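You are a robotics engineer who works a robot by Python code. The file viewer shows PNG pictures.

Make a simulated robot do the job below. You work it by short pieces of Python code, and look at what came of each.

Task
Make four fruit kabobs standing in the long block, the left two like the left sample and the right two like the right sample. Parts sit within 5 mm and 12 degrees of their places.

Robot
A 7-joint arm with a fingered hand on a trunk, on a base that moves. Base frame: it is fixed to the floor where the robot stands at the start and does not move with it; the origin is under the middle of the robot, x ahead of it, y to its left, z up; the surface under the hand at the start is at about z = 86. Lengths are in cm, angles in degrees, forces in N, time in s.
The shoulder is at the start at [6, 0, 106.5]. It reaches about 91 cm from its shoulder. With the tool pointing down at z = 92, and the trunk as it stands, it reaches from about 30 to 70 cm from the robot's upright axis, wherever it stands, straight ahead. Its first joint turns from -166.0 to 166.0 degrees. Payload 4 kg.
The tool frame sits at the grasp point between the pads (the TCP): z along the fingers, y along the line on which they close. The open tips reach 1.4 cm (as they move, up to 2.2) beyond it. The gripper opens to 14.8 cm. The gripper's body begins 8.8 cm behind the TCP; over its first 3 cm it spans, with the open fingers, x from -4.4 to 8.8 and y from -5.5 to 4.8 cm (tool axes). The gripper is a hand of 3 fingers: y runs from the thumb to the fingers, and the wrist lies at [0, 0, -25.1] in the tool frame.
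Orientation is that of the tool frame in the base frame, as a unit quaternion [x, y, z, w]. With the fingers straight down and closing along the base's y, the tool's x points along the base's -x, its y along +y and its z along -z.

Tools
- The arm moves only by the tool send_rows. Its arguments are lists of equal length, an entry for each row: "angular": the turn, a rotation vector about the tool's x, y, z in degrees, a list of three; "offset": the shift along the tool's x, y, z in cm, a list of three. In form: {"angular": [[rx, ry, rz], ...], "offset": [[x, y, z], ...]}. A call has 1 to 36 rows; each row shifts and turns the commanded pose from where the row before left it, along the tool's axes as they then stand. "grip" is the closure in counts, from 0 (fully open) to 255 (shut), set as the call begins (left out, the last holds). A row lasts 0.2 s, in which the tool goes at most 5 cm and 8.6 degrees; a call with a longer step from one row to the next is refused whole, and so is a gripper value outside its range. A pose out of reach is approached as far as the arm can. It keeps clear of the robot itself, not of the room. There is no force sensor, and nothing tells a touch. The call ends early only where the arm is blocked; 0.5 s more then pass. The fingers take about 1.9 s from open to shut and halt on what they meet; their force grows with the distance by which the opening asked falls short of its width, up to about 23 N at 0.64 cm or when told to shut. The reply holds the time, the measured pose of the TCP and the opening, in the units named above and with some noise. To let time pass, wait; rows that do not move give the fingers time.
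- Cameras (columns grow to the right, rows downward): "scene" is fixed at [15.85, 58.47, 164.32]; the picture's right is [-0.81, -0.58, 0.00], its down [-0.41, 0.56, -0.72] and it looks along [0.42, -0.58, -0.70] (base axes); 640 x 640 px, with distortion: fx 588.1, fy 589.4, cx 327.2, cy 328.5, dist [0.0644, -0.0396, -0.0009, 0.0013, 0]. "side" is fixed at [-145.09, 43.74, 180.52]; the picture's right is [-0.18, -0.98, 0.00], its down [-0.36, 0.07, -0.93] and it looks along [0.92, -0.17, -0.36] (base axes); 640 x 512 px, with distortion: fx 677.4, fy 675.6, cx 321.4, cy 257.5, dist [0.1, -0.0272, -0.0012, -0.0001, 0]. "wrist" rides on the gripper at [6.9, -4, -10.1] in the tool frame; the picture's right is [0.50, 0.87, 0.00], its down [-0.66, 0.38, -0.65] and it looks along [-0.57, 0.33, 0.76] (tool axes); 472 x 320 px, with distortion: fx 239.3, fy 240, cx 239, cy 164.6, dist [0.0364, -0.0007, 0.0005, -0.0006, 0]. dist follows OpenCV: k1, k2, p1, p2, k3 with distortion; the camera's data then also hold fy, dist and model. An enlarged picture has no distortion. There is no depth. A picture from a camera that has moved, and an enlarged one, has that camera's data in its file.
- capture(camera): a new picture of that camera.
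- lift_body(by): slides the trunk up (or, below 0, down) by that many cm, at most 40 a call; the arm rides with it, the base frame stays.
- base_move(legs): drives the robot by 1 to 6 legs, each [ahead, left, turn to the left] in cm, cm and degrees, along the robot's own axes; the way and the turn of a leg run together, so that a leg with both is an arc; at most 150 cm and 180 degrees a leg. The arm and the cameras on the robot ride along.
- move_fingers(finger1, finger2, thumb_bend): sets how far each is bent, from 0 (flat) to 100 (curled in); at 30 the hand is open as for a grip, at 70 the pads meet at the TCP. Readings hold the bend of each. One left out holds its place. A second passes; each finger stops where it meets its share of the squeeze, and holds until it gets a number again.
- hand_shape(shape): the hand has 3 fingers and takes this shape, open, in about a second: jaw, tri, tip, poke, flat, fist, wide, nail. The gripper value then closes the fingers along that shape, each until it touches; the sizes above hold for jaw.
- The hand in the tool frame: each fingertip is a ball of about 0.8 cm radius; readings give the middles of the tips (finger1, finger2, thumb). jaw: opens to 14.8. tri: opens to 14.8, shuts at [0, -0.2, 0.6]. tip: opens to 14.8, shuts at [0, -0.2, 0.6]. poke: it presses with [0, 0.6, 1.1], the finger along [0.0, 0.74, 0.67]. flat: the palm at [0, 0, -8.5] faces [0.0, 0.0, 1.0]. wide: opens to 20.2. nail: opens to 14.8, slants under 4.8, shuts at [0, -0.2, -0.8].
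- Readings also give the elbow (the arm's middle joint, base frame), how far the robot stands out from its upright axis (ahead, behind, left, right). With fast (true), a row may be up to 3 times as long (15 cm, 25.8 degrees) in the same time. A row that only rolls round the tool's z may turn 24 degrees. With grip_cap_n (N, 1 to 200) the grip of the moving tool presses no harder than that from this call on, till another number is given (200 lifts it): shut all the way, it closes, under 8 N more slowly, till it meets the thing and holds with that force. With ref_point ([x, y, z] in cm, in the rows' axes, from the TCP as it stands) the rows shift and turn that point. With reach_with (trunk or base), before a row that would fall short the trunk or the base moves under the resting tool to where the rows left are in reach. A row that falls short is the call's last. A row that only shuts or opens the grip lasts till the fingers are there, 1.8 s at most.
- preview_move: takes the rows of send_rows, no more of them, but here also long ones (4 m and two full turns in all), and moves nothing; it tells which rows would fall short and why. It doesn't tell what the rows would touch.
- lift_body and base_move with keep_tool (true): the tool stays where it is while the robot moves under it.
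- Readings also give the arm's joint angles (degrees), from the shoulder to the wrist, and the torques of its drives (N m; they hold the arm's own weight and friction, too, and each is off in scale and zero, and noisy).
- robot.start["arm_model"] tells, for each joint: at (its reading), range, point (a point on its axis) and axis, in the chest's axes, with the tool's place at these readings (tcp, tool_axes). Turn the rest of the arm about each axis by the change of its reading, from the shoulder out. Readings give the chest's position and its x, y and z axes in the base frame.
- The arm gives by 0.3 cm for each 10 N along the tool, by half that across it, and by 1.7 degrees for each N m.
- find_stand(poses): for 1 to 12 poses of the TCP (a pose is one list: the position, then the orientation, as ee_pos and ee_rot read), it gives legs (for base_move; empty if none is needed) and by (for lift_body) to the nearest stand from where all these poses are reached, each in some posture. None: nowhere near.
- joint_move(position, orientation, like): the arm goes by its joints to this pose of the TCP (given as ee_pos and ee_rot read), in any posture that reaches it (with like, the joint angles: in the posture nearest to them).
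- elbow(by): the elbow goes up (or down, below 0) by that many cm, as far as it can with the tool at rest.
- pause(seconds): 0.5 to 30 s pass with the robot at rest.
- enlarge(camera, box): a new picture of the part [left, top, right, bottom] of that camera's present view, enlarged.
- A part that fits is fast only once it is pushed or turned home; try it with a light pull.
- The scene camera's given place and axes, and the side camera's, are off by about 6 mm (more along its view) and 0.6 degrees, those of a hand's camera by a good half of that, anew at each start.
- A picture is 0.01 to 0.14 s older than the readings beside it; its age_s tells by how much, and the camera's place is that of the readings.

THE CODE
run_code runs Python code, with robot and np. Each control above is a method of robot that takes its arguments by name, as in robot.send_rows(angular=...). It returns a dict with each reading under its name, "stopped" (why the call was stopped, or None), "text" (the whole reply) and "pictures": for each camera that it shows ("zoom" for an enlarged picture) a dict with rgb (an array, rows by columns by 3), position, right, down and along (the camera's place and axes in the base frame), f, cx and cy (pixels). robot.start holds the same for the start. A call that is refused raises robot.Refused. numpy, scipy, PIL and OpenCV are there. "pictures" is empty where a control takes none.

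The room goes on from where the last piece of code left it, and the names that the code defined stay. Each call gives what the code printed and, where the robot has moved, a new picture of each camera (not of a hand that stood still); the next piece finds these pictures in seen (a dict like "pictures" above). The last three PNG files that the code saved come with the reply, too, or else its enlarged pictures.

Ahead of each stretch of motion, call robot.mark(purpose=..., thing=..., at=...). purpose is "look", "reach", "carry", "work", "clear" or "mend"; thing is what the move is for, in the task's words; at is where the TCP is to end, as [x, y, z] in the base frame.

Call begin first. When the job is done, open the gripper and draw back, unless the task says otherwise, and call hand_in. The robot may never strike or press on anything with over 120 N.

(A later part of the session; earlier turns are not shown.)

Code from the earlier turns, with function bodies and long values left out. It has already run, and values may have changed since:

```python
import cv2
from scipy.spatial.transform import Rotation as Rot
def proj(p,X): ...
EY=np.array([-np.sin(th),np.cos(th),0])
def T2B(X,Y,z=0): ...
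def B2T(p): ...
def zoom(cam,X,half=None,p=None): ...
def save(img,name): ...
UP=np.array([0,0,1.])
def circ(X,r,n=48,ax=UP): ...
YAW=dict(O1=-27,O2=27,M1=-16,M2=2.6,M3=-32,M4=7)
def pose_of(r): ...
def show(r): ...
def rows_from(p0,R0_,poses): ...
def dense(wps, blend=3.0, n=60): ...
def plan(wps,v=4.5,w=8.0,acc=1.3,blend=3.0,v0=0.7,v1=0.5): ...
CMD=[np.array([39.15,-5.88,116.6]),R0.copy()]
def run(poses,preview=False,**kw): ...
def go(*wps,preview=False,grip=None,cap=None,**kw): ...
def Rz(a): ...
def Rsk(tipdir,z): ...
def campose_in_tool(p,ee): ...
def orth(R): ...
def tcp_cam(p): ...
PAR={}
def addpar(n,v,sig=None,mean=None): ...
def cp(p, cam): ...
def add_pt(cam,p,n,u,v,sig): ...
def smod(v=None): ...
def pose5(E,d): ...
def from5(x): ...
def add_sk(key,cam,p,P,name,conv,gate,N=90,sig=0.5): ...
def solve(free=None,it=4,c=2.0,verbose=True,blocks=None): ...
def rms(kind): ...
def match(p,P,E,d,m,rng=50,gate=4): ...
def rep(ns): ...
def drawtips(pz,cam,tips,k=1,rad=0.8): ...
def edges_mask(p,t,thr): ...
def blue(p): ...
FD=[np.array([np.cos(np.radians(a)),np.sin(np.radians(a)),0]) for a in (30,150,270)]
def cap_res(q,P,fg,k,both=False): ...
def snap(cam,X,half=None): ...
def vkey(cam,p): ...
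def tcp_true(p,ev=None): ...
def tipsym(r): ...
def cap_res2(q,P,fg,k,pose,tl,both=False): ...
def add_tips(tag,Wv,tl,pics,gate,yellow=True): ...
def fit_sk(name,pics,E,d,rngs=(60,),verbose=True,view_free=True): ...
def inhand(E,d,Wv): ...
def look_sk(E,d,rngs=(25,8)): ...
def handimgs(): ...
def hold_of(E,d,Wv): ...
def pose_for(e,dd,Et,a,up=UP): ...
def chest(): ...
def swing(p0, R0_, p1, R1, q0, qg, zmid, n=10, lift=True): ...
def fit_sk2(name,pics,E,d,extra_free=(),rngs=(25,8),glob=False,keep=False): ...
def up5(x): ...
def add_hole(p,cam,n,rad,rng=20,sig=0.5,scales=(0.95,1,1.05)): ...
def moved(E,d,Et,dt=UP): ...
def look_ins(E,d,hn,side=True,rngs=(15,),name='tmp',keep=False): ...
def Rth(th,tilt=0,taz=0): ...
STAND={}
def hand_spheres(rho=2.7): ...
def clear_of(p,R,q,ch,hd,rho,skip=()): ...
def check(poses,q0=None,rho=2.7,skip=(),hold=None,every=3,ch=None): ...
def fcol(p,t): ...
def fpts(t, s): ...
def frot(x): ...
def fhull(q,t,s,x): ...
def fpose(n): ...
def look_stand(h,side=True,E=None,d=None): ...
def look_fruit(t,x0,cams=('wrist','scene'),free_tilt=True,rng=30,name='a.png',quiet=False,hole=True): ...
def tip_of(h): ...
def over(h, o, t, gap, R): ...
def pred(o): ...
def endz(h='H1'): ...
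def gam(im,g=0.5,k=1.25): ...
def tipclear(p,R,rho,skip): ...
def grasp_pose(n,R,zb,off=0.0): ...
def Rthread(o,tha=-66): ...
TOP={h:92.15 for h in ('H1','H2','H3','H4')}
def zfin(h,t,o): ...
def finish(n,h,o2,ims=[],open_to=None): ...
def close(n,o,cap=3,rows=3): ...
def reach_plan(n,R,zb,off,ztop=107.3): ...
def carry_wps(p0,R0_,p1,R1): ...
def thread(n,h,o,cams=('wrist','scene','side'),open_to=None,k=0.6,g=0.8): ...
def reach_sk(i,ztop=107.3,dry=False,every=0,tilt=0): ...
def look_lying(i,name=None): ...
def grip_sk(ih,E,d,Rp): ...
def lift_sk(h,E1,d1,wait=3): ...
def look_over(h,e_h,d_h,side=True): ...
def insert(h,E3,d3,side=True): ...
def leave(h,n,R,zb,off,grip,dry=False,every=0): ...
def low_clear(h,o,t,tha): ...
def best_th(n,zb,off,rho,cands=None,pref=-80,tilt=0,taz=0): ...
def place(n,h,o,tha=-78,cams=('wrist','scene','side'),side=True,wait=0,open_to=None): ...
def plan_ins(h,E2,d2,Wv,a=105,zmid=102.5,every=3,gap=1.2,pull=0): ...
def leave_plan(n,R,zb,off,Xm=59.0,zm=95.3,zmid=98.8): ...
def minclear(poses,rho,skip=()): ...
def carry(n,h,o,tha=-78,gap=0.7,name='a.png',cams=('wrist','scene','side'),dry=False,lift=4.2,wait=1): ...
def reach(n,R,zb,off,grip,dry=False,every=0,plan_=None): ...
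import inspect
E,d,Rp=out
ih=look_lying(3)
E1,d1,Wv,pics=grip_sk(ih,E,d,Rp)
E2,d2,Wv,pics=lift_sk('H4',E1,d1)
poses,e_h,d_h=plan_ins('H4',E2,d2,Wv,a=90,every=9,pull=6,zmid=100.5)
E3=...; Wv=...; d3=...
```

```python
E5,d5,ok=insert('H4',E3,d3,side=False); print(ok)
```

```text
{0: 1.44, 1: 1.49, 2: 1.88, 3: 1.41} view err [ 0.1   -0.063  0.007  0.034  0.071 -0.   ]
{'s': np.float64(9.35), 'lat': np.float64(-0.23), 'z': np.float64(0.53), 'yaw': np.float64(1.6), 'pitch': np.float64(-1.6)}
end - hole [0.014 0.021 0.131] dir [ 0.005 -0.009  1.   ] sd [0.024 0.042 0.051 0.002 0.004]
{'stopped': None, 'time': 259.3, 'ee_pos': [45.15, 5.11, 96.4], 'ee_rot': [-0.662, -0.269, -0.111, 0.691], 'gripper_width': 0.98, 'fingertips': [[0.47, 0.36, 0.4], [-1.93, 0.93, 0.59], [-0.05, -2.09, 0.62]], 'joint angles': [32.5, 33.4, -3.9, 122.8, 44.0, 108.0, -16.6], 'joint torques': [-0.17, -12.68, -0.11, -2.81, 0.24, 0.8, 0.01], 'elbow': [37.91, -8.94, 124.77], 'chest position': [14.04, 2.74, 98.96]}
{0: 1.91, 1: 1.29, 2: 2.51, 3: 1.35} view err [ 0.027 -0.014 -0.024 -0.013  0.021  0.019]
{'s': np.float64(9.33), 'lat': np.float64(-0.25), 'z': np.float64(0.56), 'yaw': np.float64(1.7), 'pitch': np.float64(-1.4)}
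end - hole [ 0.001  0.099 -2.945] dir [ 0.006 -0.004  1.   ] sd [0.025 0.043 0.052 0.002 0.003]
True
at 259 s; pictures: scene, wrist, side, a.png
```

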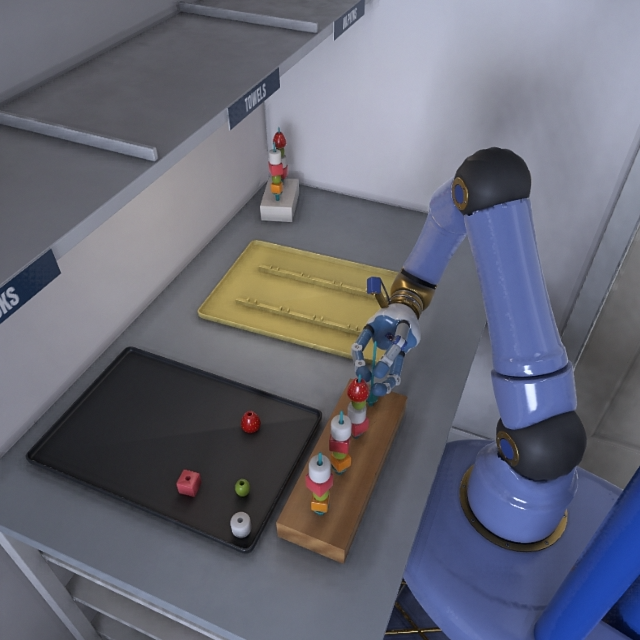

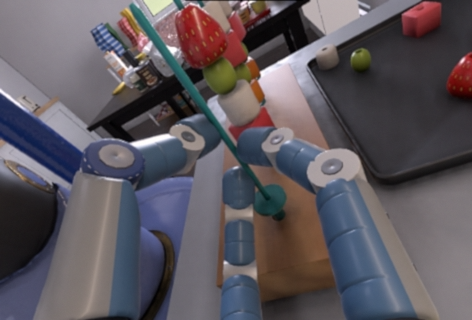

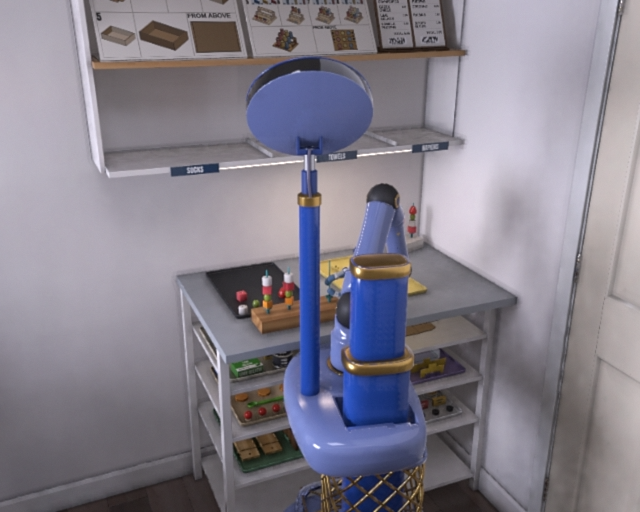

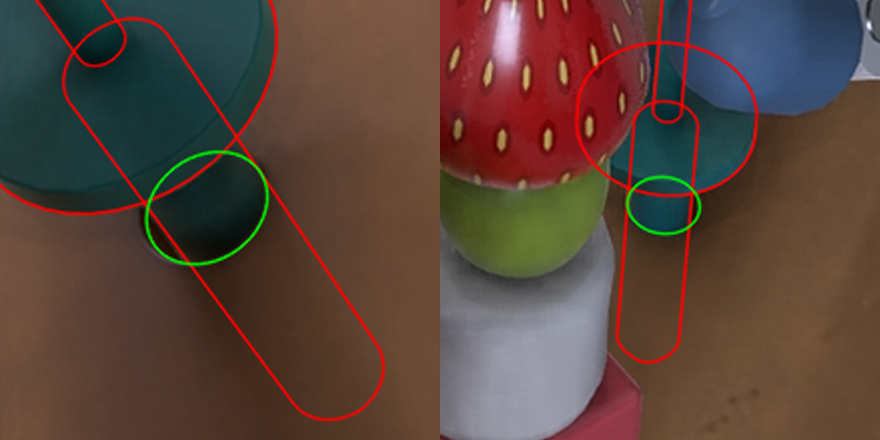

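```python
print(YAW)
a=best_th('M4',87.75,0,3.0,cands=[YAW['M4']-90,YAW['M4']-45])
o_=leave('H4','M4',Rth(YAW['M4']-90),87.75,0,179,dry=True,every=1)
```

```text
{'O1': np.float64(-26.34883290439531), 'O2': np.float64(26.81697515699191), 'M1': np.float64(-16.364115786227078), 'M2': np.float64(2.523969912351275), 'M3': np.float64(-32.56459381803786), 'M4': np.float64(7.245364051521914)}
[(np.float64(0.59), np.float64(-82.75463594847808), 0.6), (np.float64(0.43), np.float64(-37.75463594847808), 0.6)]
tips clear [(0.5, 'floor'), (0.5, 'floor'), (0.5, 'floor')]
0 [44.8 -5.7 97.4] skewers 0.3 block 1.4 shelf 27.5 low 91.5  [ 33.  32.  -4. 123.  43. 109. -16.] 0.0
1 [44.7 -7.5 97.9] skewers 1.5 block 2.0 shelf 27.8 low 92.0  [ 35.  32.  -4. 120.  42. 111. -15.] 0.0
2 [44.9 -9.2 98.5] skewers 2.9 block 3.3 shelf 27.4 low 92.7  [ 35.  33.  -4. 116.  40. 113. -15.] 0.0
3 [45.3 -8.8 98.7] skewers 2.4 block 3.6 shelf 26.0 low 93.0  [ 32.  31.  -4. 114.  39. 113. -17.] 0.0
4 [45.8 -8.3 98.9] skewers 1.9 block 3.8 shelf 24.2 low 93.3  [ 29.  29.  -4. 111.  36. 112. -19.] 0.0
5 [46.2 -8.  99. ] skewers 1.6 block 4.0 shelf 22.2 low 93.6  [ 26.  28.  -4. 109.  34. 112. -22.] 0.0
6 [46.7 -7.6 99.1] skewers 1.2 block 4.1 shelf 20.1 low 93.9  [ 23.  27.  -4. 107.  32. 111. -25.] 0.0
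7 [47.1 -7.2 99.1] skewers 1.0 block 4.3 shelf 18.0 low 94.3  [ 20.  26.  -4. 105.  30. 110. -29.] 0.0
8 [47.6 -6.8 99.1] skewers 0.7 block 4.4 shelf 15.8 low 94.5  [ 17.  24.  -4. 104.  27. 109. -32.] 0.0
9 [48.2 -6.3 99.1] skewers 0.5 block 4.6 shelf 13.8 low 94.7  [ 13.  23.  -4. 102.  25. 107. -35.] 0.0
10 [48.8 -5.8 99. ] skewers 0.5 block 4.9 shelf 12.0 low 94.8  [ 10.  22.  -4. 101.  23. 105. -39.] 0.0
11 [49.4 -5.2 98.9] skewers 0.7 block 5.2 shelf 10.4 low 94.9  [  7.  21.  -4. 100.  21. 104. -43.] 0.0
12 [50.1 -4.6 98.8] skewers 1.1 block 5.6 shelf 9.0 low 95.1  [  4.  20.  -4. 100.  19. 102. -46.] 0.0
13 [50.8 -3.8 98.6] skewers 1.8 block 6.0 shelf 7.8 low 95.2  [  1.  19.  -4.  99.  17.  99. -50.] 0.0
14 [51.6 -3.  98.4] skewers 2.4 block 6.6 shelf 6.8 low 95.2  [ -3.  18.  -4.  99.  15.  97. -53.] 0.0
15 [52.4 -2.  98.2] skewers 3.4 block 7.0 shelf 6.1 low 95.1  [ -6.  17.  -4.  99.  14.  94. -57.] 0.0
16 [53.2 -0.9 97.9] skewers 4.4 block 6.8 shelf 5.5 low 95.1  [ -9.  16.  -4.  99.  12.  91. -60.] 0.0
17 [54.1  0.3 97.6] skewers 5.0 block 6.7 shelf 5.2 low 95.0  [-13.  15.  -4. 100.  10.  88. -63.] 0.0
18 [54.9  1.5 97.3] skewers 5.4 block 6.9 shelf 5.1 low 94.9  [-16.  14.  -4. 100.   9.  84. -67.] 0.0
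19 [55.8  3.  97. ] skewers 5.0 block 7.3 shelf 5.3 low 94.7  [-20.  13.  -4. 101.   7.  81. -70.] 0.0
20 [56.6  4.5 96.6] skewers 4.8 block 7.2 shelf 5.7 low 94.6  [-23.  12.  -4. 102.   6.  77. -73.] 0.0
21 [57.4  6.  96.2] skewers 4.8 block 7.2 shelf 6.2 low 94.4  [-26.  12.  -4. 103.   4.  73. -76.] 0.0
22 [58.2  7.7 95.8] skewers 5.2 block 7.1 shelf 7.1 low 94.1  [-30.  11.  -4. 104.   2.  68. -79.] 0.0
23 [59.3  9.9 95.2] skewers 6.4 block 7.2 shelf 7.8 low 93.7  [-33.  12.  -4. 104.   1.  64. -81.] 0.0
24 [61.9 13.3 94.3] skewers 6.6 block 8.8 shelf 6.8 low 92.8  [-36.  18.  -4.  98.   1.  65. -78.] 0.0
25 [64.2 16.4 93.3] skewers 9.2 block 10.5 shelf 6.6 low 91.8  [-38.  23.  -4.  91.   2.  66. -76.] 0.0
26 [65.1 17.5 91. ] skewers 10.1 block 10.3 shelf 8.5 low 89.5  [-39.  27.  -4.  90.   2.  63. -75.] 0.0
27 [65.1 17.5 89.1] skewers 10.1 block 9.8 shelf 10.1 low 87.6  [-39.  28.  -4.  91.   2.  61. -75.] 0.0
28 [65.1 17.5 88.3] skewers 10.1 block 9.7 shelf 10.8 low 86.8  [-39.  29.  -4.  92.   2.  59. -75.] 0.0
n 29 min clear: skewers 0.3 block 1.4 shelf 5.1 low 86.8 ik err 0.00
[-39.  29.  -4.  92.   2.  59. -75.]
every row is in reach
fingertips at the last pose, as now bent (base frame): [[58.9, 32.1, 88.0], [60.9, 33.5, 87.8], [60.2, 30.0, 87.8]]
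at 259 s; pictures: scene, wrist, side
```

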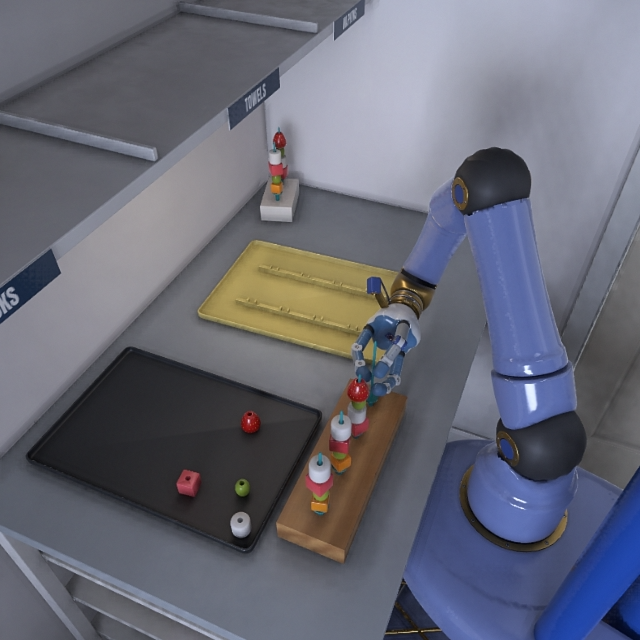

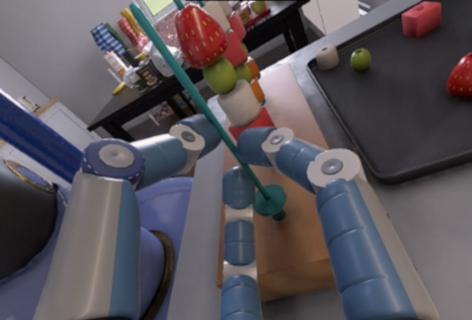

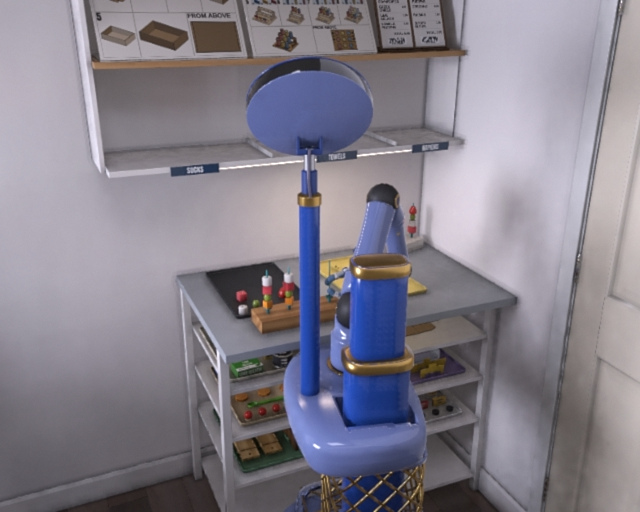

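```python
src=inspect.getsource(leave_plan).replace("W_=[(p-EY*3.8*np.sin(np.pi*(i+1)/10),R_) for i,(p,R_) in enumerate(W_)]","W_=[(p+(-EY*5.6+EX*1.6)*np.sin(np.pi*((i+1)/10)**0.9),R_) for i,(p,R_) in enumerate(W_)]")
exec(src)
o_=leave('H4','M4',Rth(YAW['M4']-90),87.75,0,179,dry=True,every=1)
```

```text
tips clear [(0.5, 'floor'), (0.5, 'floor'), (0.5, 'floor')]
0 [44.8 -5.7 97.4] skewers 0.3 block 1.4 shelf 27.5 low 91.5  [ 33.  32.  -4. 123.  43. 109. -16.] 0.0
1 [44.7 -7.5 97.9] skewers 1.5 block 2.0 shelf 27.8 low 92.0  [ 35.  32.  -4. 120.  42. 111. -15.] 0.0
2 [45.  -9.4 98.5] skewers 3.0 block 3.4 shelf 27.4 low 92.7  [ 35.  33.  -4. 115.  40. 114. -15.] 0.0
3 [45.7 -9.5 98.7] skewers 2.9 block 3.7 shelf 25.8 low 93.0  [ 33.  32.  -4. 112.  39. 114. -16.] 0.0
4 [46.5 -9.4 98.9] skewers 2.8 block 4.0 shelf 23.8 low 93.3  [ 30.  31.  -4. 108.  36. 114. -19.] 0.0
5 [47.1 -9.3 99. ] skewers 2.7 block 4.1 shelf 21.7 low 93.6  [ 27.  30.  -4. 105.  34. 113. -22.] 0.0
6 [47.8 -9.2 99.1] skewers 2.7 block 4.3 shelf 19.4 low 93.9  [ 24.  29.  -4. 103.  32. 113. -25.] 0.0
7 [48.4 -8.9 99.1] skewers 2.7 block 4.4 shelf 17.3 low 94.3  [ 21.  28.  -4. 100.  29. 112. -28.] 0.0
8 [49.1 -8.6 99.1] skewers 2.8 block 4.6 shelf 15.2 low 94.5  [ 18.  28.  -4.  98.  27. 111. -32.] 0.0
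9 [49.7 -8.2 99.1] skewers 2.8 block 4.9 shelf 13.1 low 94.6  [ 15.  27.  -4.  97.  25. 109. -36.] 0.0
10 [50.4 -7.7 99. ] skewers 2.9 block 5.4 shelf 11.3 low 94.8  [ 12.  26.  -4.  96.  23. 108. -39.] 0.0
11 [51.  -7.1 98.9] skewers 3.1 block 5.8 shelf 9.7 low 94.9  [  9.  24.  -4.  95.  20. 106. -43.] 0.0
12 [51.7 -6.3 98.8] skewers 3.4 block 6.3 shelf 8.3 low 95.1  [  5.  23.  -4.  95.  18. 104. -47.] 0.0
13 [52.4 -5.4 98.6] skewers 3.8 block 6.9 shelf 7.2 low 95.2  [  2.  22.  -4.  95.  17. 101. -51.] 0.0
14 [53.  -4.5 98.4] skewers 4.4 block 7.4 shelf 6.2 low 95.2  [ -1.  21.  -4.  95.  15.  98. -54.] 0.0
15 [53.7 -3.3 98.2] skewers 4.9 block 7.2 shelf 5.5 low 95.1  [ -5.  19.  -4.  96.  13.  95. -58.] 0.0
16 [54.4 -2.2 97.9] skewers 5.7 block 7.1 shelf 4.9 low 95.1  [ -8.  18.  -4.  96.  12.  92. -61.] 0.0
17 [55.1 -0.8 97.6] skewers 5.9 block 7.2 shelf 4.7 low 95.0  [-11.  17.  -4.  97.  10.  89. -64.] 0.0
18 [55.8  0.7 97.3] skewers 6.3 block 7.4 shelf 4.6 low 94.9  [-15.  15.  -4.  98.   9.  85. -68.] 0.0
19 [56.5  2.3 97. ] skewers 5.8 block 7.8 shelf 4.8 low 94.7  [-19.  14.  -4. 100.   7.  81. -71.] 0.0
20 [57.2  3.9 96.6] skewers 5.3 block 7.6 shelf 5.3 low 94.6  [-22.  13.  -4. 101.   6.  77. -74.] 0.0
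21 [57.8  5.7 96.2] skewers 5.2 block 7.4 shelf 6.0 low 94.4  [-26.  12.  -4. 102.   4.  73. -76.] 0.0
22 [58.4  7.6 95.8] skewers 5.3 block 7.3 shelf 6.9 low 94.1  [-29.  11.  -4. 104.   2.  68. -79.] 0.0
23 [59.3  9.9 95.2] skewers 6.4 block 7.2 shelf 7.8 low 93.7  [-33.  12.  -4. 104.   1.  64. -81.] 0.0
24 [61.9 13.3 94.3] skewers 6.6 block 8.8 shelf 6.8 low 92.8  [-36.  18.  -4.  98.   1.  65. -78.] 0.0
25 [64.2 16.4 93.3] skewers 9.2 block 10.5 shelf 6.6 low 91.8  [-38.  23.  -4.  91.   2.  66. -76.] 0.0
26 [65.1 17.5 91. ] skewers 10.1 block 10.3 shelf 8.5 low 89.5  [-39.  27.  -4.  90.   2.  63. -75.] 0.0
27 [65.1 17.5 89.1] skewers 10.1 block 9.8 shelf 10.1 low 87.6  [-39.  28.  -4.  91.   2.  61. -75.] 0.0
28 [65.1 17.5 88.3] skewers 10.1 block 9.7 shelf 10.8 low 86.8  [-39.  29.  -4.  92.   2.  59. -75.] 0.0
n 29 min clear: skewers 0.3 block 1.4 shelf 4.6 low 86.8 ik err 0.00
[-39.  29.  -4.  92.   2.  59. -75.]
every row is in reach
fingertips at the last pose, as now bent (base frame): [[58.9, 32.1, 88.0], [60.9, 33.5, 87.8], [60.2, 30.1, 87.8]]
at 259 s; pictures: scene, wrist, side
```

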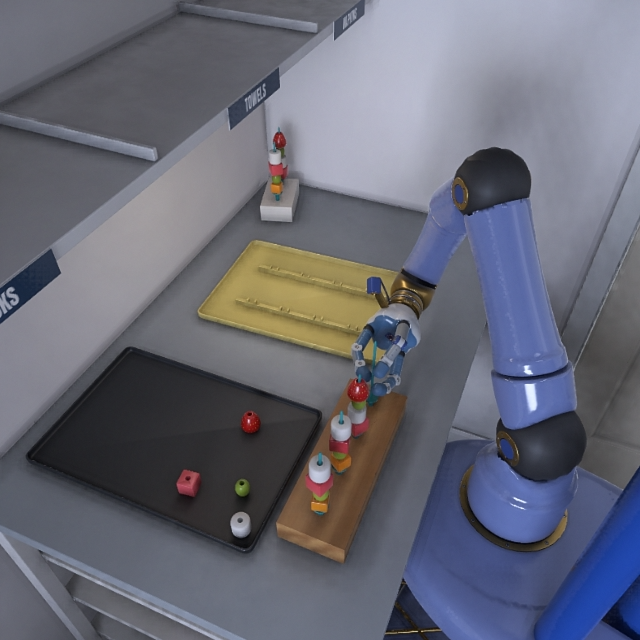

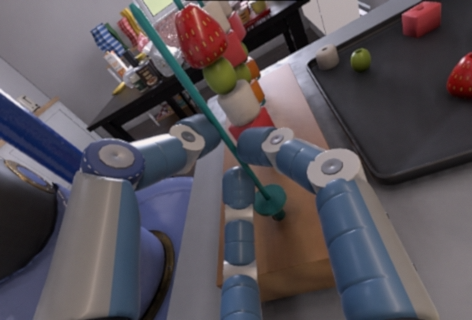

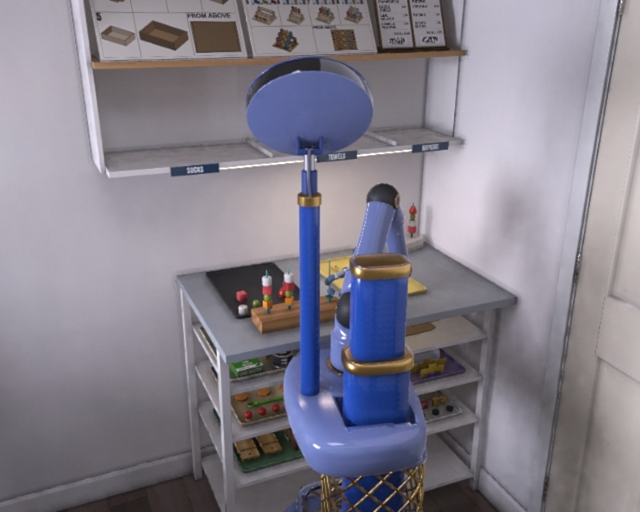

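```python
o=leave('H4','M4',Rth(YAW['M4']-90),87.75,0,179)
if o is not None and np.linalg.norm(o['x'][:3]-PAR['M4'])<0.3:
    o=close('M4',o)
```

```text
tips clear [(0.5, 'floor'), (0.5, 'floor'), (0.5, 'floor')]
n 29 min clear: skewers 0.3 block 1.4 shelf 4.6 low 86.8 ik err 0.00
[-39.  29.  -4.  92.   2.  59. -75.]
{'stopped': None, 'time': 266.8, 'ee_pos': [59.42, 32.24, 88.36], 'ee_rot': [-0.177, 0.984, 0.002, 0.001], 'gripper_width': 4.41, 'fingertips': [[2.63, 1.43, 0.65], [-2.64, 1.43, 0.58], [-0.05, -3.1, 0.6]], 'joint angles': [-12.8, 32.1, 33.0, 91.9, -19.1, 61.5, -59.3], 'joint torques': [0.48, -14.68, 2.59, -6.07, -0.01, -0.08, -0.04], 'elbow': [39.75, 9.53, 125.72], 'chest position': [14.04, 2.75, 98.99]}
M top [59.418 31.944 88.934] tilt [0. 0.] yaw 7.5 in hand [-0.002 -0.111 -0.459] [-0.003  0.003 -1.   ] {(0, 'h'): 0.61, (1, 'h'): 0.13, (0,): 0.57, (1,): 1.12} sd [0.031 0.019 0.053] [0.1 0.1]
true-target [-0.012  0.093  0.145] fruit-known [ 0.028 -0.012 -0.045]
{'stopped': None, 'time': 268.0, 'ee_pos': [59.35, 32.13, 88.25], 'ee_rot': [-0.177, 0.984, 0.002, 0.002], 'gripper_width': 2.23, 'fingertips': [[1.92, 1.09, 0.62], [-1.92, 1.11, 0.58], [0.01, -1.87, 0.58]], 'joint angles': [-12.8, 32.1, 33.0, 92.2, -19.1, 61.2, -59.3], 'joint torques': [-0.26, -13.72, 2.28, -6.06, -0.11, -0.1, 0.02], 'elbow': [39.46, 9.14, 125.88], 'chest position': [14.05, 2.76, 98.99]}
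M top [59.195 32.354 89.097] tilt [-0.5  0.8] yaw 6.4 in hand [ 0.092 -0.018 -0.805] [-0.02   0.009 -1.   ] {(0, 'h'): 3.76, (1, 'h'): 0.13, (0,): 1.3, (1,): 0.96} sd [0.036 0.023 0.055] [0.5 0.6]
at 268 s; pictures: scene, wrist, side, b.png, a.png
```

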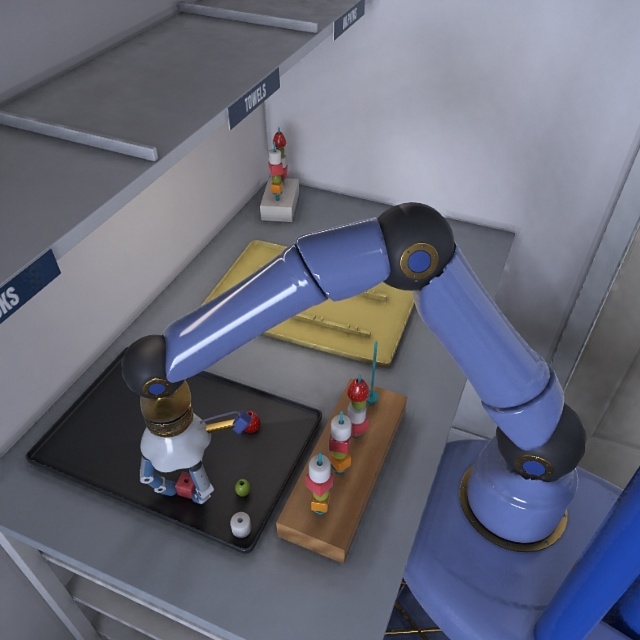

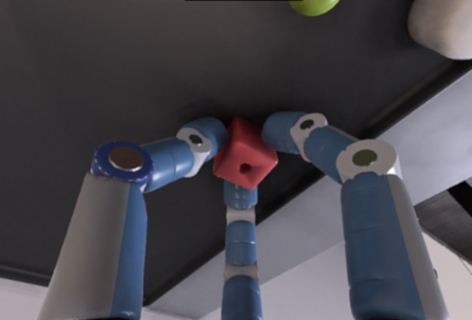

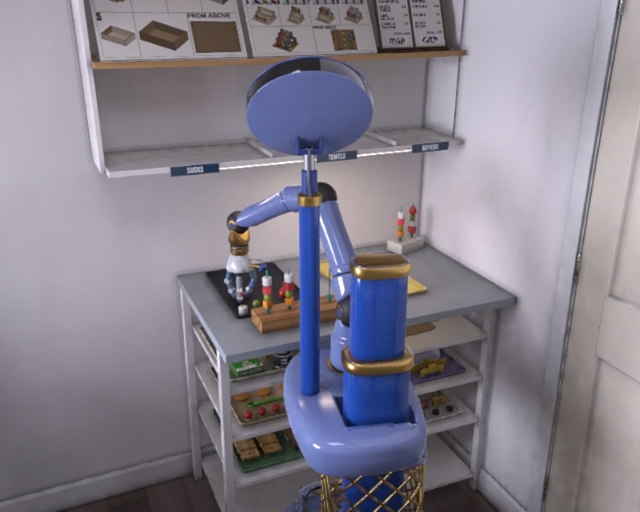

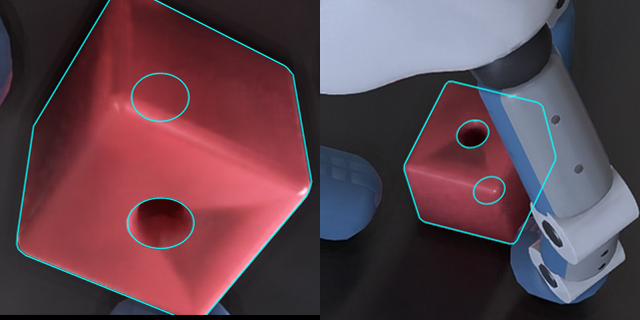

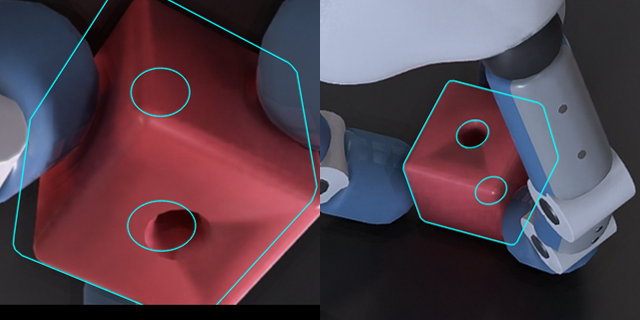

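```python
o=look_fruit('M',o['x'],rng=40)
o=look_fruit('M',o['x'])
print(CMD[0],o['tcp'][0])
```

```text
M top [59.177 32.367 89.148] tilt [-0.4  0.9] yaw 6.5 in hand [ 0.078  0.205 -0.787] [-0.021  0.005 -1.   ] {(0, 'h'): 0.69, (1, 'h'): 0.17, (0,): 0.89, (1,): 0.85} sd [0.034 0.021 0.055] [0.4 0.5]
M top [59.172 32.364 89.14 ] tilt [-0.3  1. ] yaw 6.5 in hand [ 0.072  0.205 -0.78 ] [-0.021  0.003 -1.   ] {(0, 'h'): 0.62, (1, 'h'): 0.28, (0,): 0.87, (1,): 0.82} sd [0.034 0.021 0.055] [0.4 0.5]
[59.39  31.955 88.214] [59.312 32.201 88.36 ]
at 268 s; pictures: a.png
```

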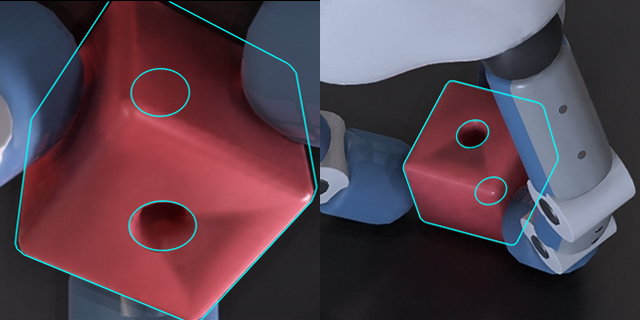

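```python
o,ok=place('M4','H4',o,cams=('wrist','scene'),side=False,wait=2)
print(ok,TOP)
```

```text
H4 end-hole [ 0.025  0.004 -2.954] dir [-0.002  0.002  1.   ] tip-hole [-0.002  0.045 14.203] {0: 0.96} [0.019 0.028 0.035 0.002 0.003]
low clear ([np.float64(2.53), np.float64(2.15), np.float64(2.08)], array([   1.,  -17.,    5.,  132.,    2.,   63., -112.]), np.float64(0.0))
clear: kabobs, block, shelf, low [ 2.658 10.021  5.482 86.714]
{'stopped': None, 'time': 271.5, 'ee_pos': [44.96, 5.58, 106.77], 'ee_rot': [-0.217, 0.976, 0.002, 0.01], 'gripper_width': 2.63, 'fingertips': [[1.92, 1.09, 0.62], [-1.86, 1.11, 0.48], [0.0, -1.83, 0.47]], 'joint angles': [14.1, -20.6, 14.0, 116.0, 5.5, 83.0, -116.6], 'joint torques': [0.17, -2.93, -0.32, -7.45, -0.11, 0.0, 0.06], 'elbow': [12.1, 5.64, 131.87], 'chest position': [14.04, 2.75, 98.99]}
M top [ 44.821   5.879 107.606] tilt [-0.4 -1.8] yaw 11.5 in hand [-0.041  0.318 -0.75 ] [ 0.003  0.021 -1.   ] {(0, 'h'): 0.38, (1, 'h'): 0.17, (0,): 0.66, (1,): 1.08} sd [0.023 0.039 0.044] [0.6 0.3]
moved in hand [-0.113  0.113  0.03 ] bottom - tip [0.124 0.27  0.688]
after 3 cm: slip 0.06 tilt 1.9 top-tip [0.013 0.015] in hand [-0.059  0.278 -0.713] true-cmd [-0.025  0.122 -0.011] stopped None
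{'stopped': None, 'time': 275.9, 'ee_pos': [44.93, 5.31, 96.62], 'ee_rot': [-0.219, 0.976, 0.01, 0.002], 'gripper_width': 4.33, 'fingertips': [[2.64, 1.53, 0.58], [-2.62, 1.56, 0.52], [0.02, -2.91, 0.54]], 'joint angles': [12.7, -16.6, 13.9, 131.5, 5.7, 64.8, -116.8], 'joint torques': [0.04, -2.99, -0.52, -6.61, -0.04, -0.07, 0.0], 'elbow': [13.87, 5.17, 132.09], 'chest position': [14.04, 2.75, 98.99]}
rests with its top at 94.79 (expected 94.75) off axis [0.057 0.039] tilt [-0.299  0.247]
True {'H1': 101.89999999999999, 'H2': 101.92999999999999, 'H3': 103.0, 'H4': 94.75}
at 276 s; pictures: scene, wrist, side, b.png, a.png
```

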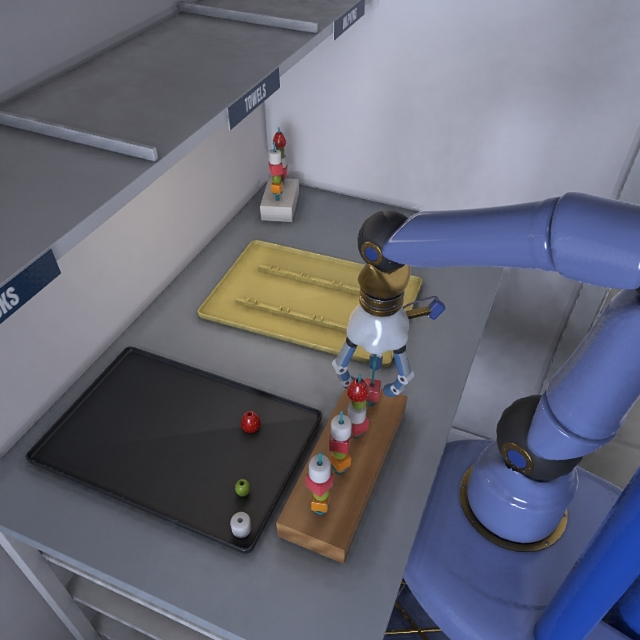

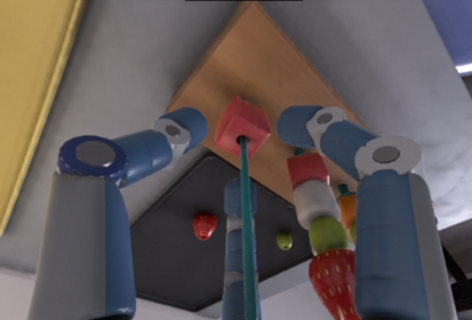

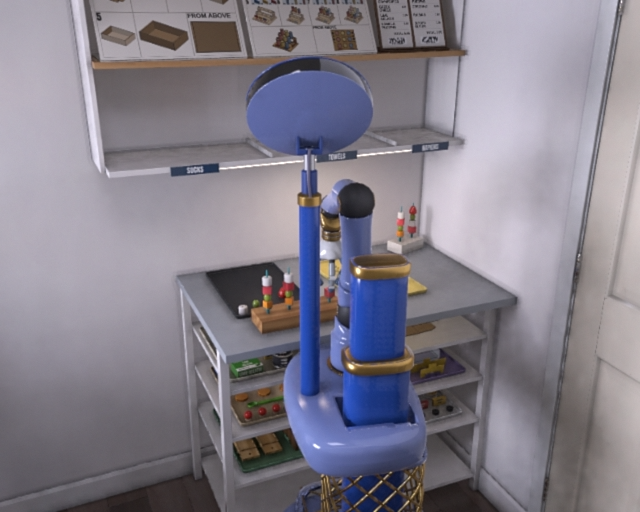

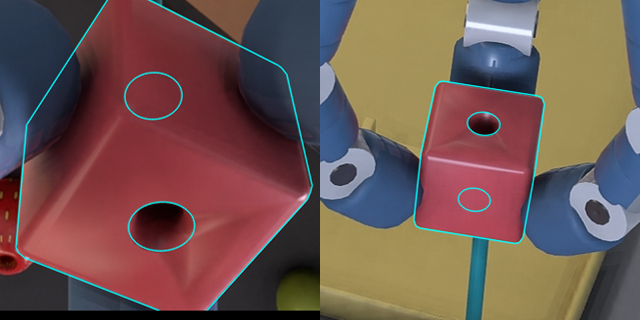

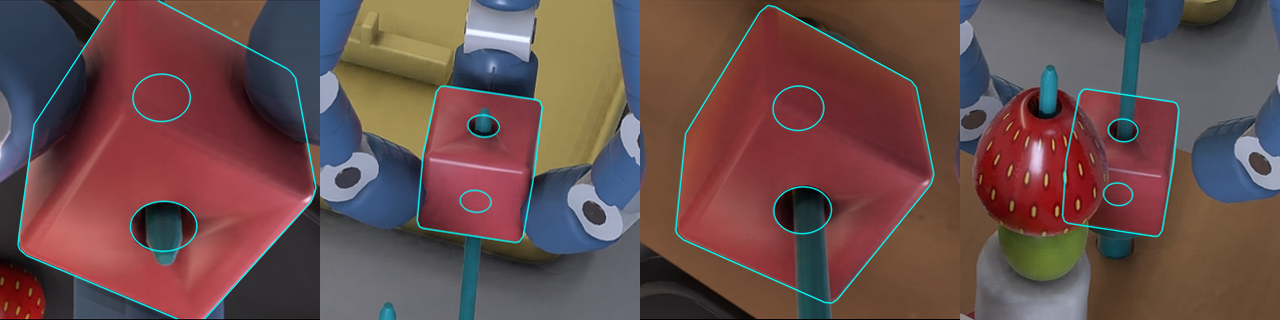

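```python
STAND['H4']=1.85
for zb in (87.75,87.95,88.1):
    for rho in (2.85,2.7):
        print(zb,rho); a=best_th('W4',zb,0.15,rho,cands=range(-130,30,5))
z=robot.enlarge(camera='scene',box=[200,470,300,570])['pictures']['zoom']['rgb']; save(z,'a.png')
```

```text
87.75 2.85
[(-0.3, -105, -0.2), (-0.4, -100, -0.32), (-0.41, -110, -0.29)]
87.75 2.7
[(-0.21, -105, -0.11), (-0.31, -100, -0.23), (-0.32, -110, -0.2)]
87.95 2.85
[(-0.17, -105, -0.07), (-0.25, -100, -0.17), (-0.27, -110, -0.15)]
87.95 2.7
[(-0.09, -105, 0.01), (-0.18, -100, -0.1), (-0.19, -110, -0.07)]
88.1 2.85
[(-0.05, -105, 0.05), (-0.13, -100, -0.05), (-0.15, -110, -0.03)]
88.1 2.7
[(0.02, -105, 0.12), (-0.06, -100, 0.02), (-0.08, -110, 0.04)]
at 276 s; pictures: a.png
```

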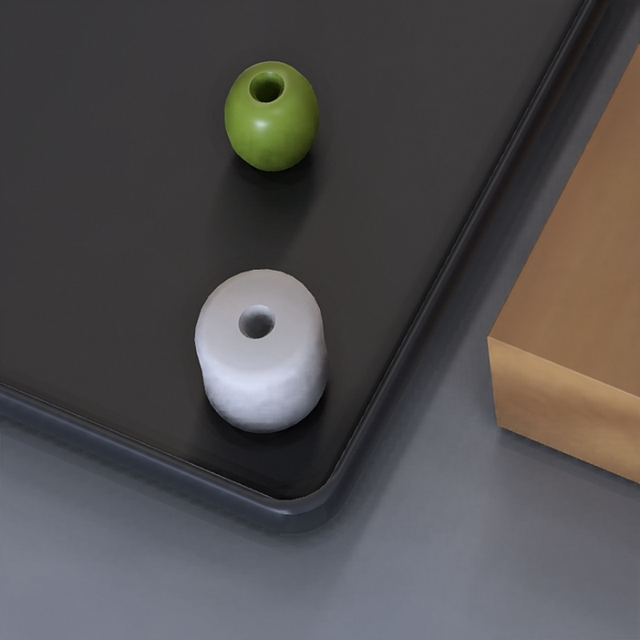

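```python
for a in (-105,-95,-85,-75,5,15,25):
    R=Rth(a); pg,poses=reach_plan('W4',R,88.2,0.15); k=int(np.argmax([p[2] for p,_ in poses]))
    print(a,tipclear(pg,R,2.75,'W4'),minclear(poses[k:],2.75),minclear([(pg+UP*z,R) for z in np.arange(0,12,1.)],2.75),len(poses))
```

```text
-105 [(0.17, 'front'), (0.95, 'floor'), (0.95, 'floor')] [-0.87   2.4   11.244 87.28 ] [-0.574  2.4    9.472 87.28 ] 14
-95 [(0.02, 'front'), (0.84, 'left'), (0.95, 'floor')] [-1.19   1.722 11.22  87.28 ] [-0.97   1.722  9.448 87.28 ] 14
-85 [(-0.05, 'front'), (0.48, 'left'), (0.42, 'G4')] [-0.678  1.12  11.196 87.28 ] [-0.537  1.12   9.423 87.28 ] 14
-75 [(-0.07, 'front'), (0.2, 'left'), (-0.09, 'G4')] [-0.652  0.639 11.173 87.28 ] [ 0.484  0.639  9.398 87.28 ] 14
5 [(0.95, 'floor'), (-0.03, 'left'), (0.95, 'floor')] [-0.298  2.705 10.986 87.28 ] [ 4.86   2.705  9.292 87.28 ] 18
15 [(0.95, 'floor'), (0.09, 'left'), (0.95, 'floor')] [-0.099  2.658 10.988 87.28 ] [ 5.129  2.658  9.296 87.28 ] 19
25 [(0.95, 'floor'), (0.09, 'front'), (0.66, 'left')] [ 0.019  1.968 10.992 87.28 ] [ 5.132  1.968  9.305 87.28 ] 20
at 276 s; pictures: none, as the robot has not moved
```

```python
def reach_plan2(n,R,zb,off,ztop=107.3):
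    pg=grasp_pose(n,R,zb,off); p0,R0_=CMD; rv=Rot.from_matrix(R0_.T@R).as_rotvec(); Rm=lambda s:R0_@Rot.from_rotvec(rv*s).as_matrix()
    top=p0.copy(); top[2]=ztop+0.5; a=B2T(top); b=B2T(pg)
    W=[(p0,R0_),(top,R0_),(T2B(a[0]+5.0,a[1]+2.2,ztop+0.3),Rm(0.2)),(T2B(max(b[0],55.0),a[1]+(b[1]-a[1])*0.55,101.5),Rm(0.65)),(pg-EY*1.0+UP*7.0,R),(pg+UP*4,R),(pg,R)]
    return pg,plan(W,blend=1.6,v0=0.8,v1=0.3,acc=1.1)
R=Rth(13); pl=reach_plan2('W4',R,88.2,0.15)
o_=reach('W4',R,88.2,0.15,186,dry=True,plan_=pl)
```

```text
tips clear [(0.95, 'floor'), (0.03, 'left'), (0.95, 'floor')] clear: kabobs, block, shelf, low [ 1.928  2.793  8.981 87.28 ]
0 [44.9 -5.2 97.9] skewers -0.1 block 6.2 shelf 19.7 low 96.3  [  13.  -17.   14.  130.    5.   67. -117.] 0.0
1 [ 44.9  -5.2 100.2] skewers -0.1 block 8.5 shelf 19.2 low 98.6  [  13.  -18.   14.  127.    6.   72. -117.] 0.0
2 [ 44.9  -5.2 103.5] skewers -0.1 block 11.9 shelf 19.0 low 102.0  [  14.  -20.   14.  121.    6.   78. -117.] 0.0
3 [ 45.2  -5.1 107.6] skewers 2.6 block 16.0 shelf 18.6 low 106.1  [  14.  -19.   14.  114.    5.   85. -118.] 0.0
4 [ 47.4  -4.1 107.7] skewers 1.9 block 16.1 shelf 16.4 low 106.2  [  10.  -16.   14.  111.    5.   84. -122.] 0.0
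5 [ 49.5  -3.2 107.6] skewers 2.4 block 16.0 shelf 14.3 low 106.1  [   7.  -12.   14.  108.    4.   84. -126.] 0.0
6 [ 50.7  -1.2 106.7] skewers 3.3 block 15.1 shelf 13.1 low 105.1  [   2.  -10.   14.  108.    3.   82. -129.] 0.0
7 [ 51.7   1.  105.5] skewers 2.5 block 13.9 shelf 12.1 low 104.0  [  -2.   -8.   14.  108.    3.   80. -132.] 0.0
8 [ 52.6   3.3 104.4] skewers 2.1 block 12.8 shelf 11.1 low 102.8  [  -7.   -5.   14.  108.    2.   78. -135.] 0.0
9 [ 53.6   5.5 103.2] skewers 2.4 block 11.7 shelf 10.1 low 101.7  [ -11.   -3.   14.  107.    1.   76. -138.] 0.0
10 [ 54.6   7.8 102.1] skewers 4.3 block 10.8 shelf 9.2 low 100.6  [ -15.    0.   14.  106.    0.   74. -142.] 0.0
11 [ 55.1  10.2 100.8] skewers 3.8 block 9.8 shelf 9.0 low 99.3  [ -18.    3.   14.  106.   -0.   72. -146.] 0.0
12 [55.1 12.7 99.4] skewers 3.9 block 8.7 shelf 9.4 low 97.9  [ -22.    5.   14.  106.   -1.   70. -149.] 0.0
13 [55.1 15.3 98. ] skewers 4.7 block 7.6 shelf 9.9 low 96.5  [ -26.    7.   14.  105.   -2.   68. -153.] 0.0
14 [55.1 17.8 96.6] skewers 5.5 block 6.2 shelf 10.5 low 95.1  [ -30.   10.   14.  105.   -2.   66. -156.] 0.0
15 [55.1 19.9 94.2] skewers 5.3 block 4.3 shelf 11.8 low 92.7  [ -33.   13.   14.  105.   -3.   62. -158.] 0.0
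16 [55.1 20.4 91.4] skewers 5.2 block 3.1 shelf 13.5 low 89.9  [ -34.   15.   14.  107.   -4.   58. -157.] 0.0
17 [55.1 20.4 89.6] skewers 5.1 block 2.8 shelf 14.8 low 88.1  [ -34.   17.   14.  109.   -5.   55. -156.] 0.0
18 [55.1 20.4 88.8] skewers 5.1 block 2.8 shelf 15.4 low 87.3  [ -34.   17.   14.  110.   -5.   54. -156.] 0.0
n 19 min clear: skewers -0.1 block 2.8 shelf 9.0 low 87.3 ik err 0.00
every row is in reach
fingertips at the last pose, as now bent (base frame): [[48.9, 29.6, 88.2], [46.6, 34.2, 88.2], [51.7, 33.8, 88.2]]
at 276 s; pictures: scene, wrist, side
```

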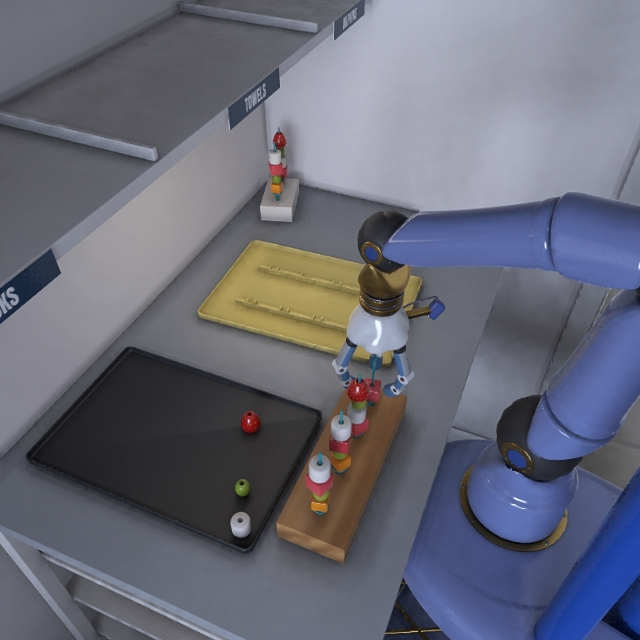

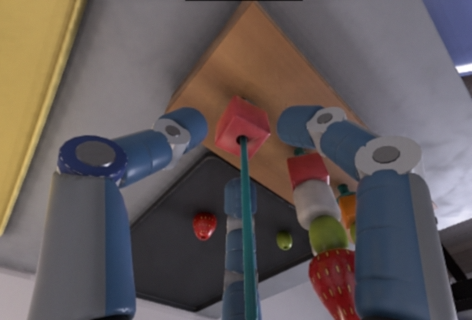

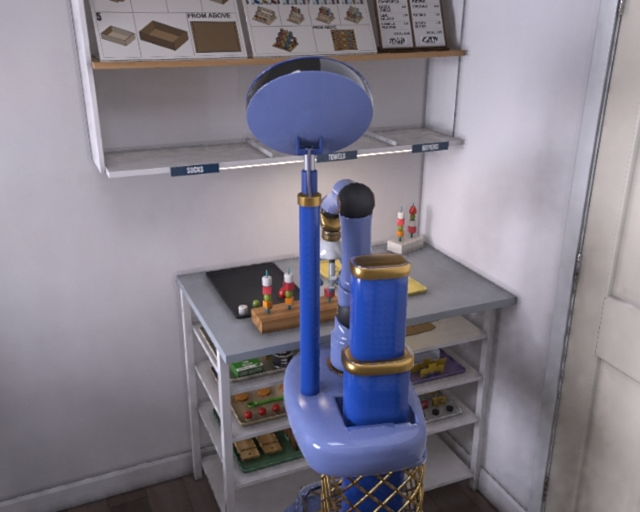

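```python
am=robot.start['arm_model']; print([j['range'] for j in am['joints']] if 'joints' in am else am)
sc_=robot.capture(camera='scene')['pictures']['scene']
z=zoom('scene',T2B(53.5,21.8,87),50,cp(sc_,'scene')); q=cp(z,'scene'); im=q['rgb'].copy()
for zz,col in ((87.4,(255,0,0)),(86.38,(0,255,0))):
    pts=np.array([T2B(52.2,14,zz),T2B(52.2,23,zz),T2B(60,23,zz)]); cv2.polylines(im,[(proj(q,pts)*16).astype(np.int32)],False,col,1,cv2.LINE_AA,4)
R=Rth(17); pg=grasp_pose('W4',R,88.25,0.15)
for k in range(3):
    w=pg+R@(FD[k]*2.75+UP*0.58)
    cv2.polylines(im,[(proj(q,circ(np.r_[w[:2],87.4],0.3))*16).astype(np.int32)],True,(0,255,255),1,cv2.LINE_AA,4)
save(im,'a.png'); print(tipclear(pg,R,2.75,'W4'))
```

```text
{'at': [-6.46, -4.41, -15.34, 98.35, -1.17, 85.9, -98.75], 'range': [[-164.0, 164.0], [-84.0, 118.0], [-147.0, 147.0], [2.0, 147.0], [-164.0, 164.0], [-115.0, 115.0], [-172.0, 172.0]], 'point': [[6.0, 0.0, -16.17], [6.0, -0.01, 0.02], [5.23, -0.09, 10.09], [7.02, -0.86, 33.85], [17.47, -2.55, 36.75], [39.15, -5.89, 35.18], [39.15, -5.89, 28.18]], 'axis': [[0.0, 0.0001, -1.0], [-0.1125, 0.9937, 0.0001], [-0.0764, -0.0087, 0.997], [0.1536, 0.9879, 0.0204], [0.9858, -0.1518, -0.0715], [0.1522, 0.9884, 0.0001], [0.0001, 0.0, -1.0]], 'slides': [False, False, False, False, False, False, False], 'tcp': [39.15, -5.88, 10.11], 'tool_axes': [[-1.0, 0.0001, -0.0001], [0.0001, 1.0, 0.0], [0.0001, 0.0, -1.0]]}
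[(1.0, 'floor'), (0.17, 'left'), (1.0, 'floor')]
at 276 s; pictures: a.png
```

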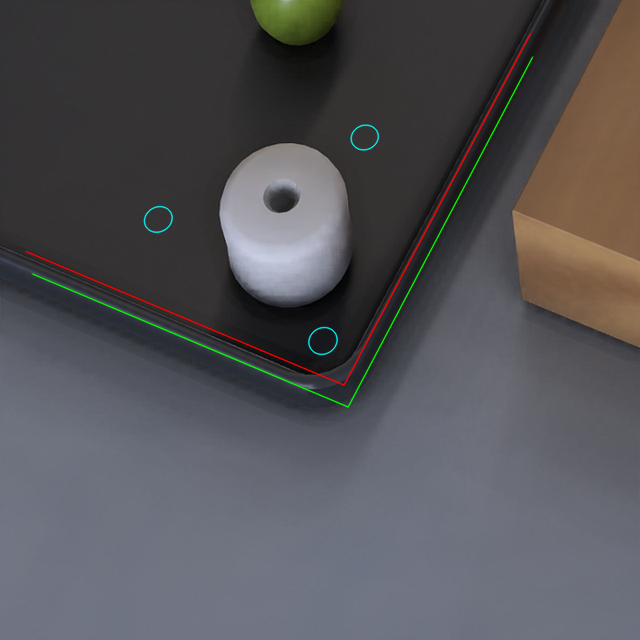

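```python
R=Rth(16); pl=reach_plan2('W4',R,88.25,0.1)
o=reach('W4',R,88.25,0.1,185,plan_=pl)
```

```text
tips clear [(1.0, 'floor'), (0.11, 'left'), (1.0, 'floor')] clear: kabobs, block, shelf, low [ 1.918  2.529  9.018 87.33 ]
{'stopped': None, 'time': 280.4, 'ee_pos': [48.88, 32.55, 88.81], 'ee_rot': [0.862, -0.507, -0.001, -0.002], 'gripper_width': 3.91, 'fingertips': [[2.37, 1.34, 0.51], [-2.35, 1.47, 0.53], [-0.01, -2.79, 0.63]], 'joint angles': [-16.4, 19.6, 34.8, 109.8, -13.4, 54.4, -151.5], 'joint torques': [0.39, -11.21, 1.59, -5.63, 0.0, -0.17, -0.02], 'elbow': [32.91, 9.01, 129.79], 'chest position': [14.01, 2.83, 98.96]}
W top [48.899 32.348 89.095] tilt [-0.  0.] yaw 0.0 in hand [ 0.159  0.162 -0.156] [-0.004 -0.003 -1.   ] {(0, 'h'): 0.4, (1, 'h'): 2.58, (0,): 0.85, (1,): 1.93} sd [0.025 0.02  0.057] [0.1 0.1]
true-target [0.039 0.124 0.11 ] fruit-known [ 0.061 -0.046  0.122]
at 280 s; pictures: scene, wrist, side, b.png
```

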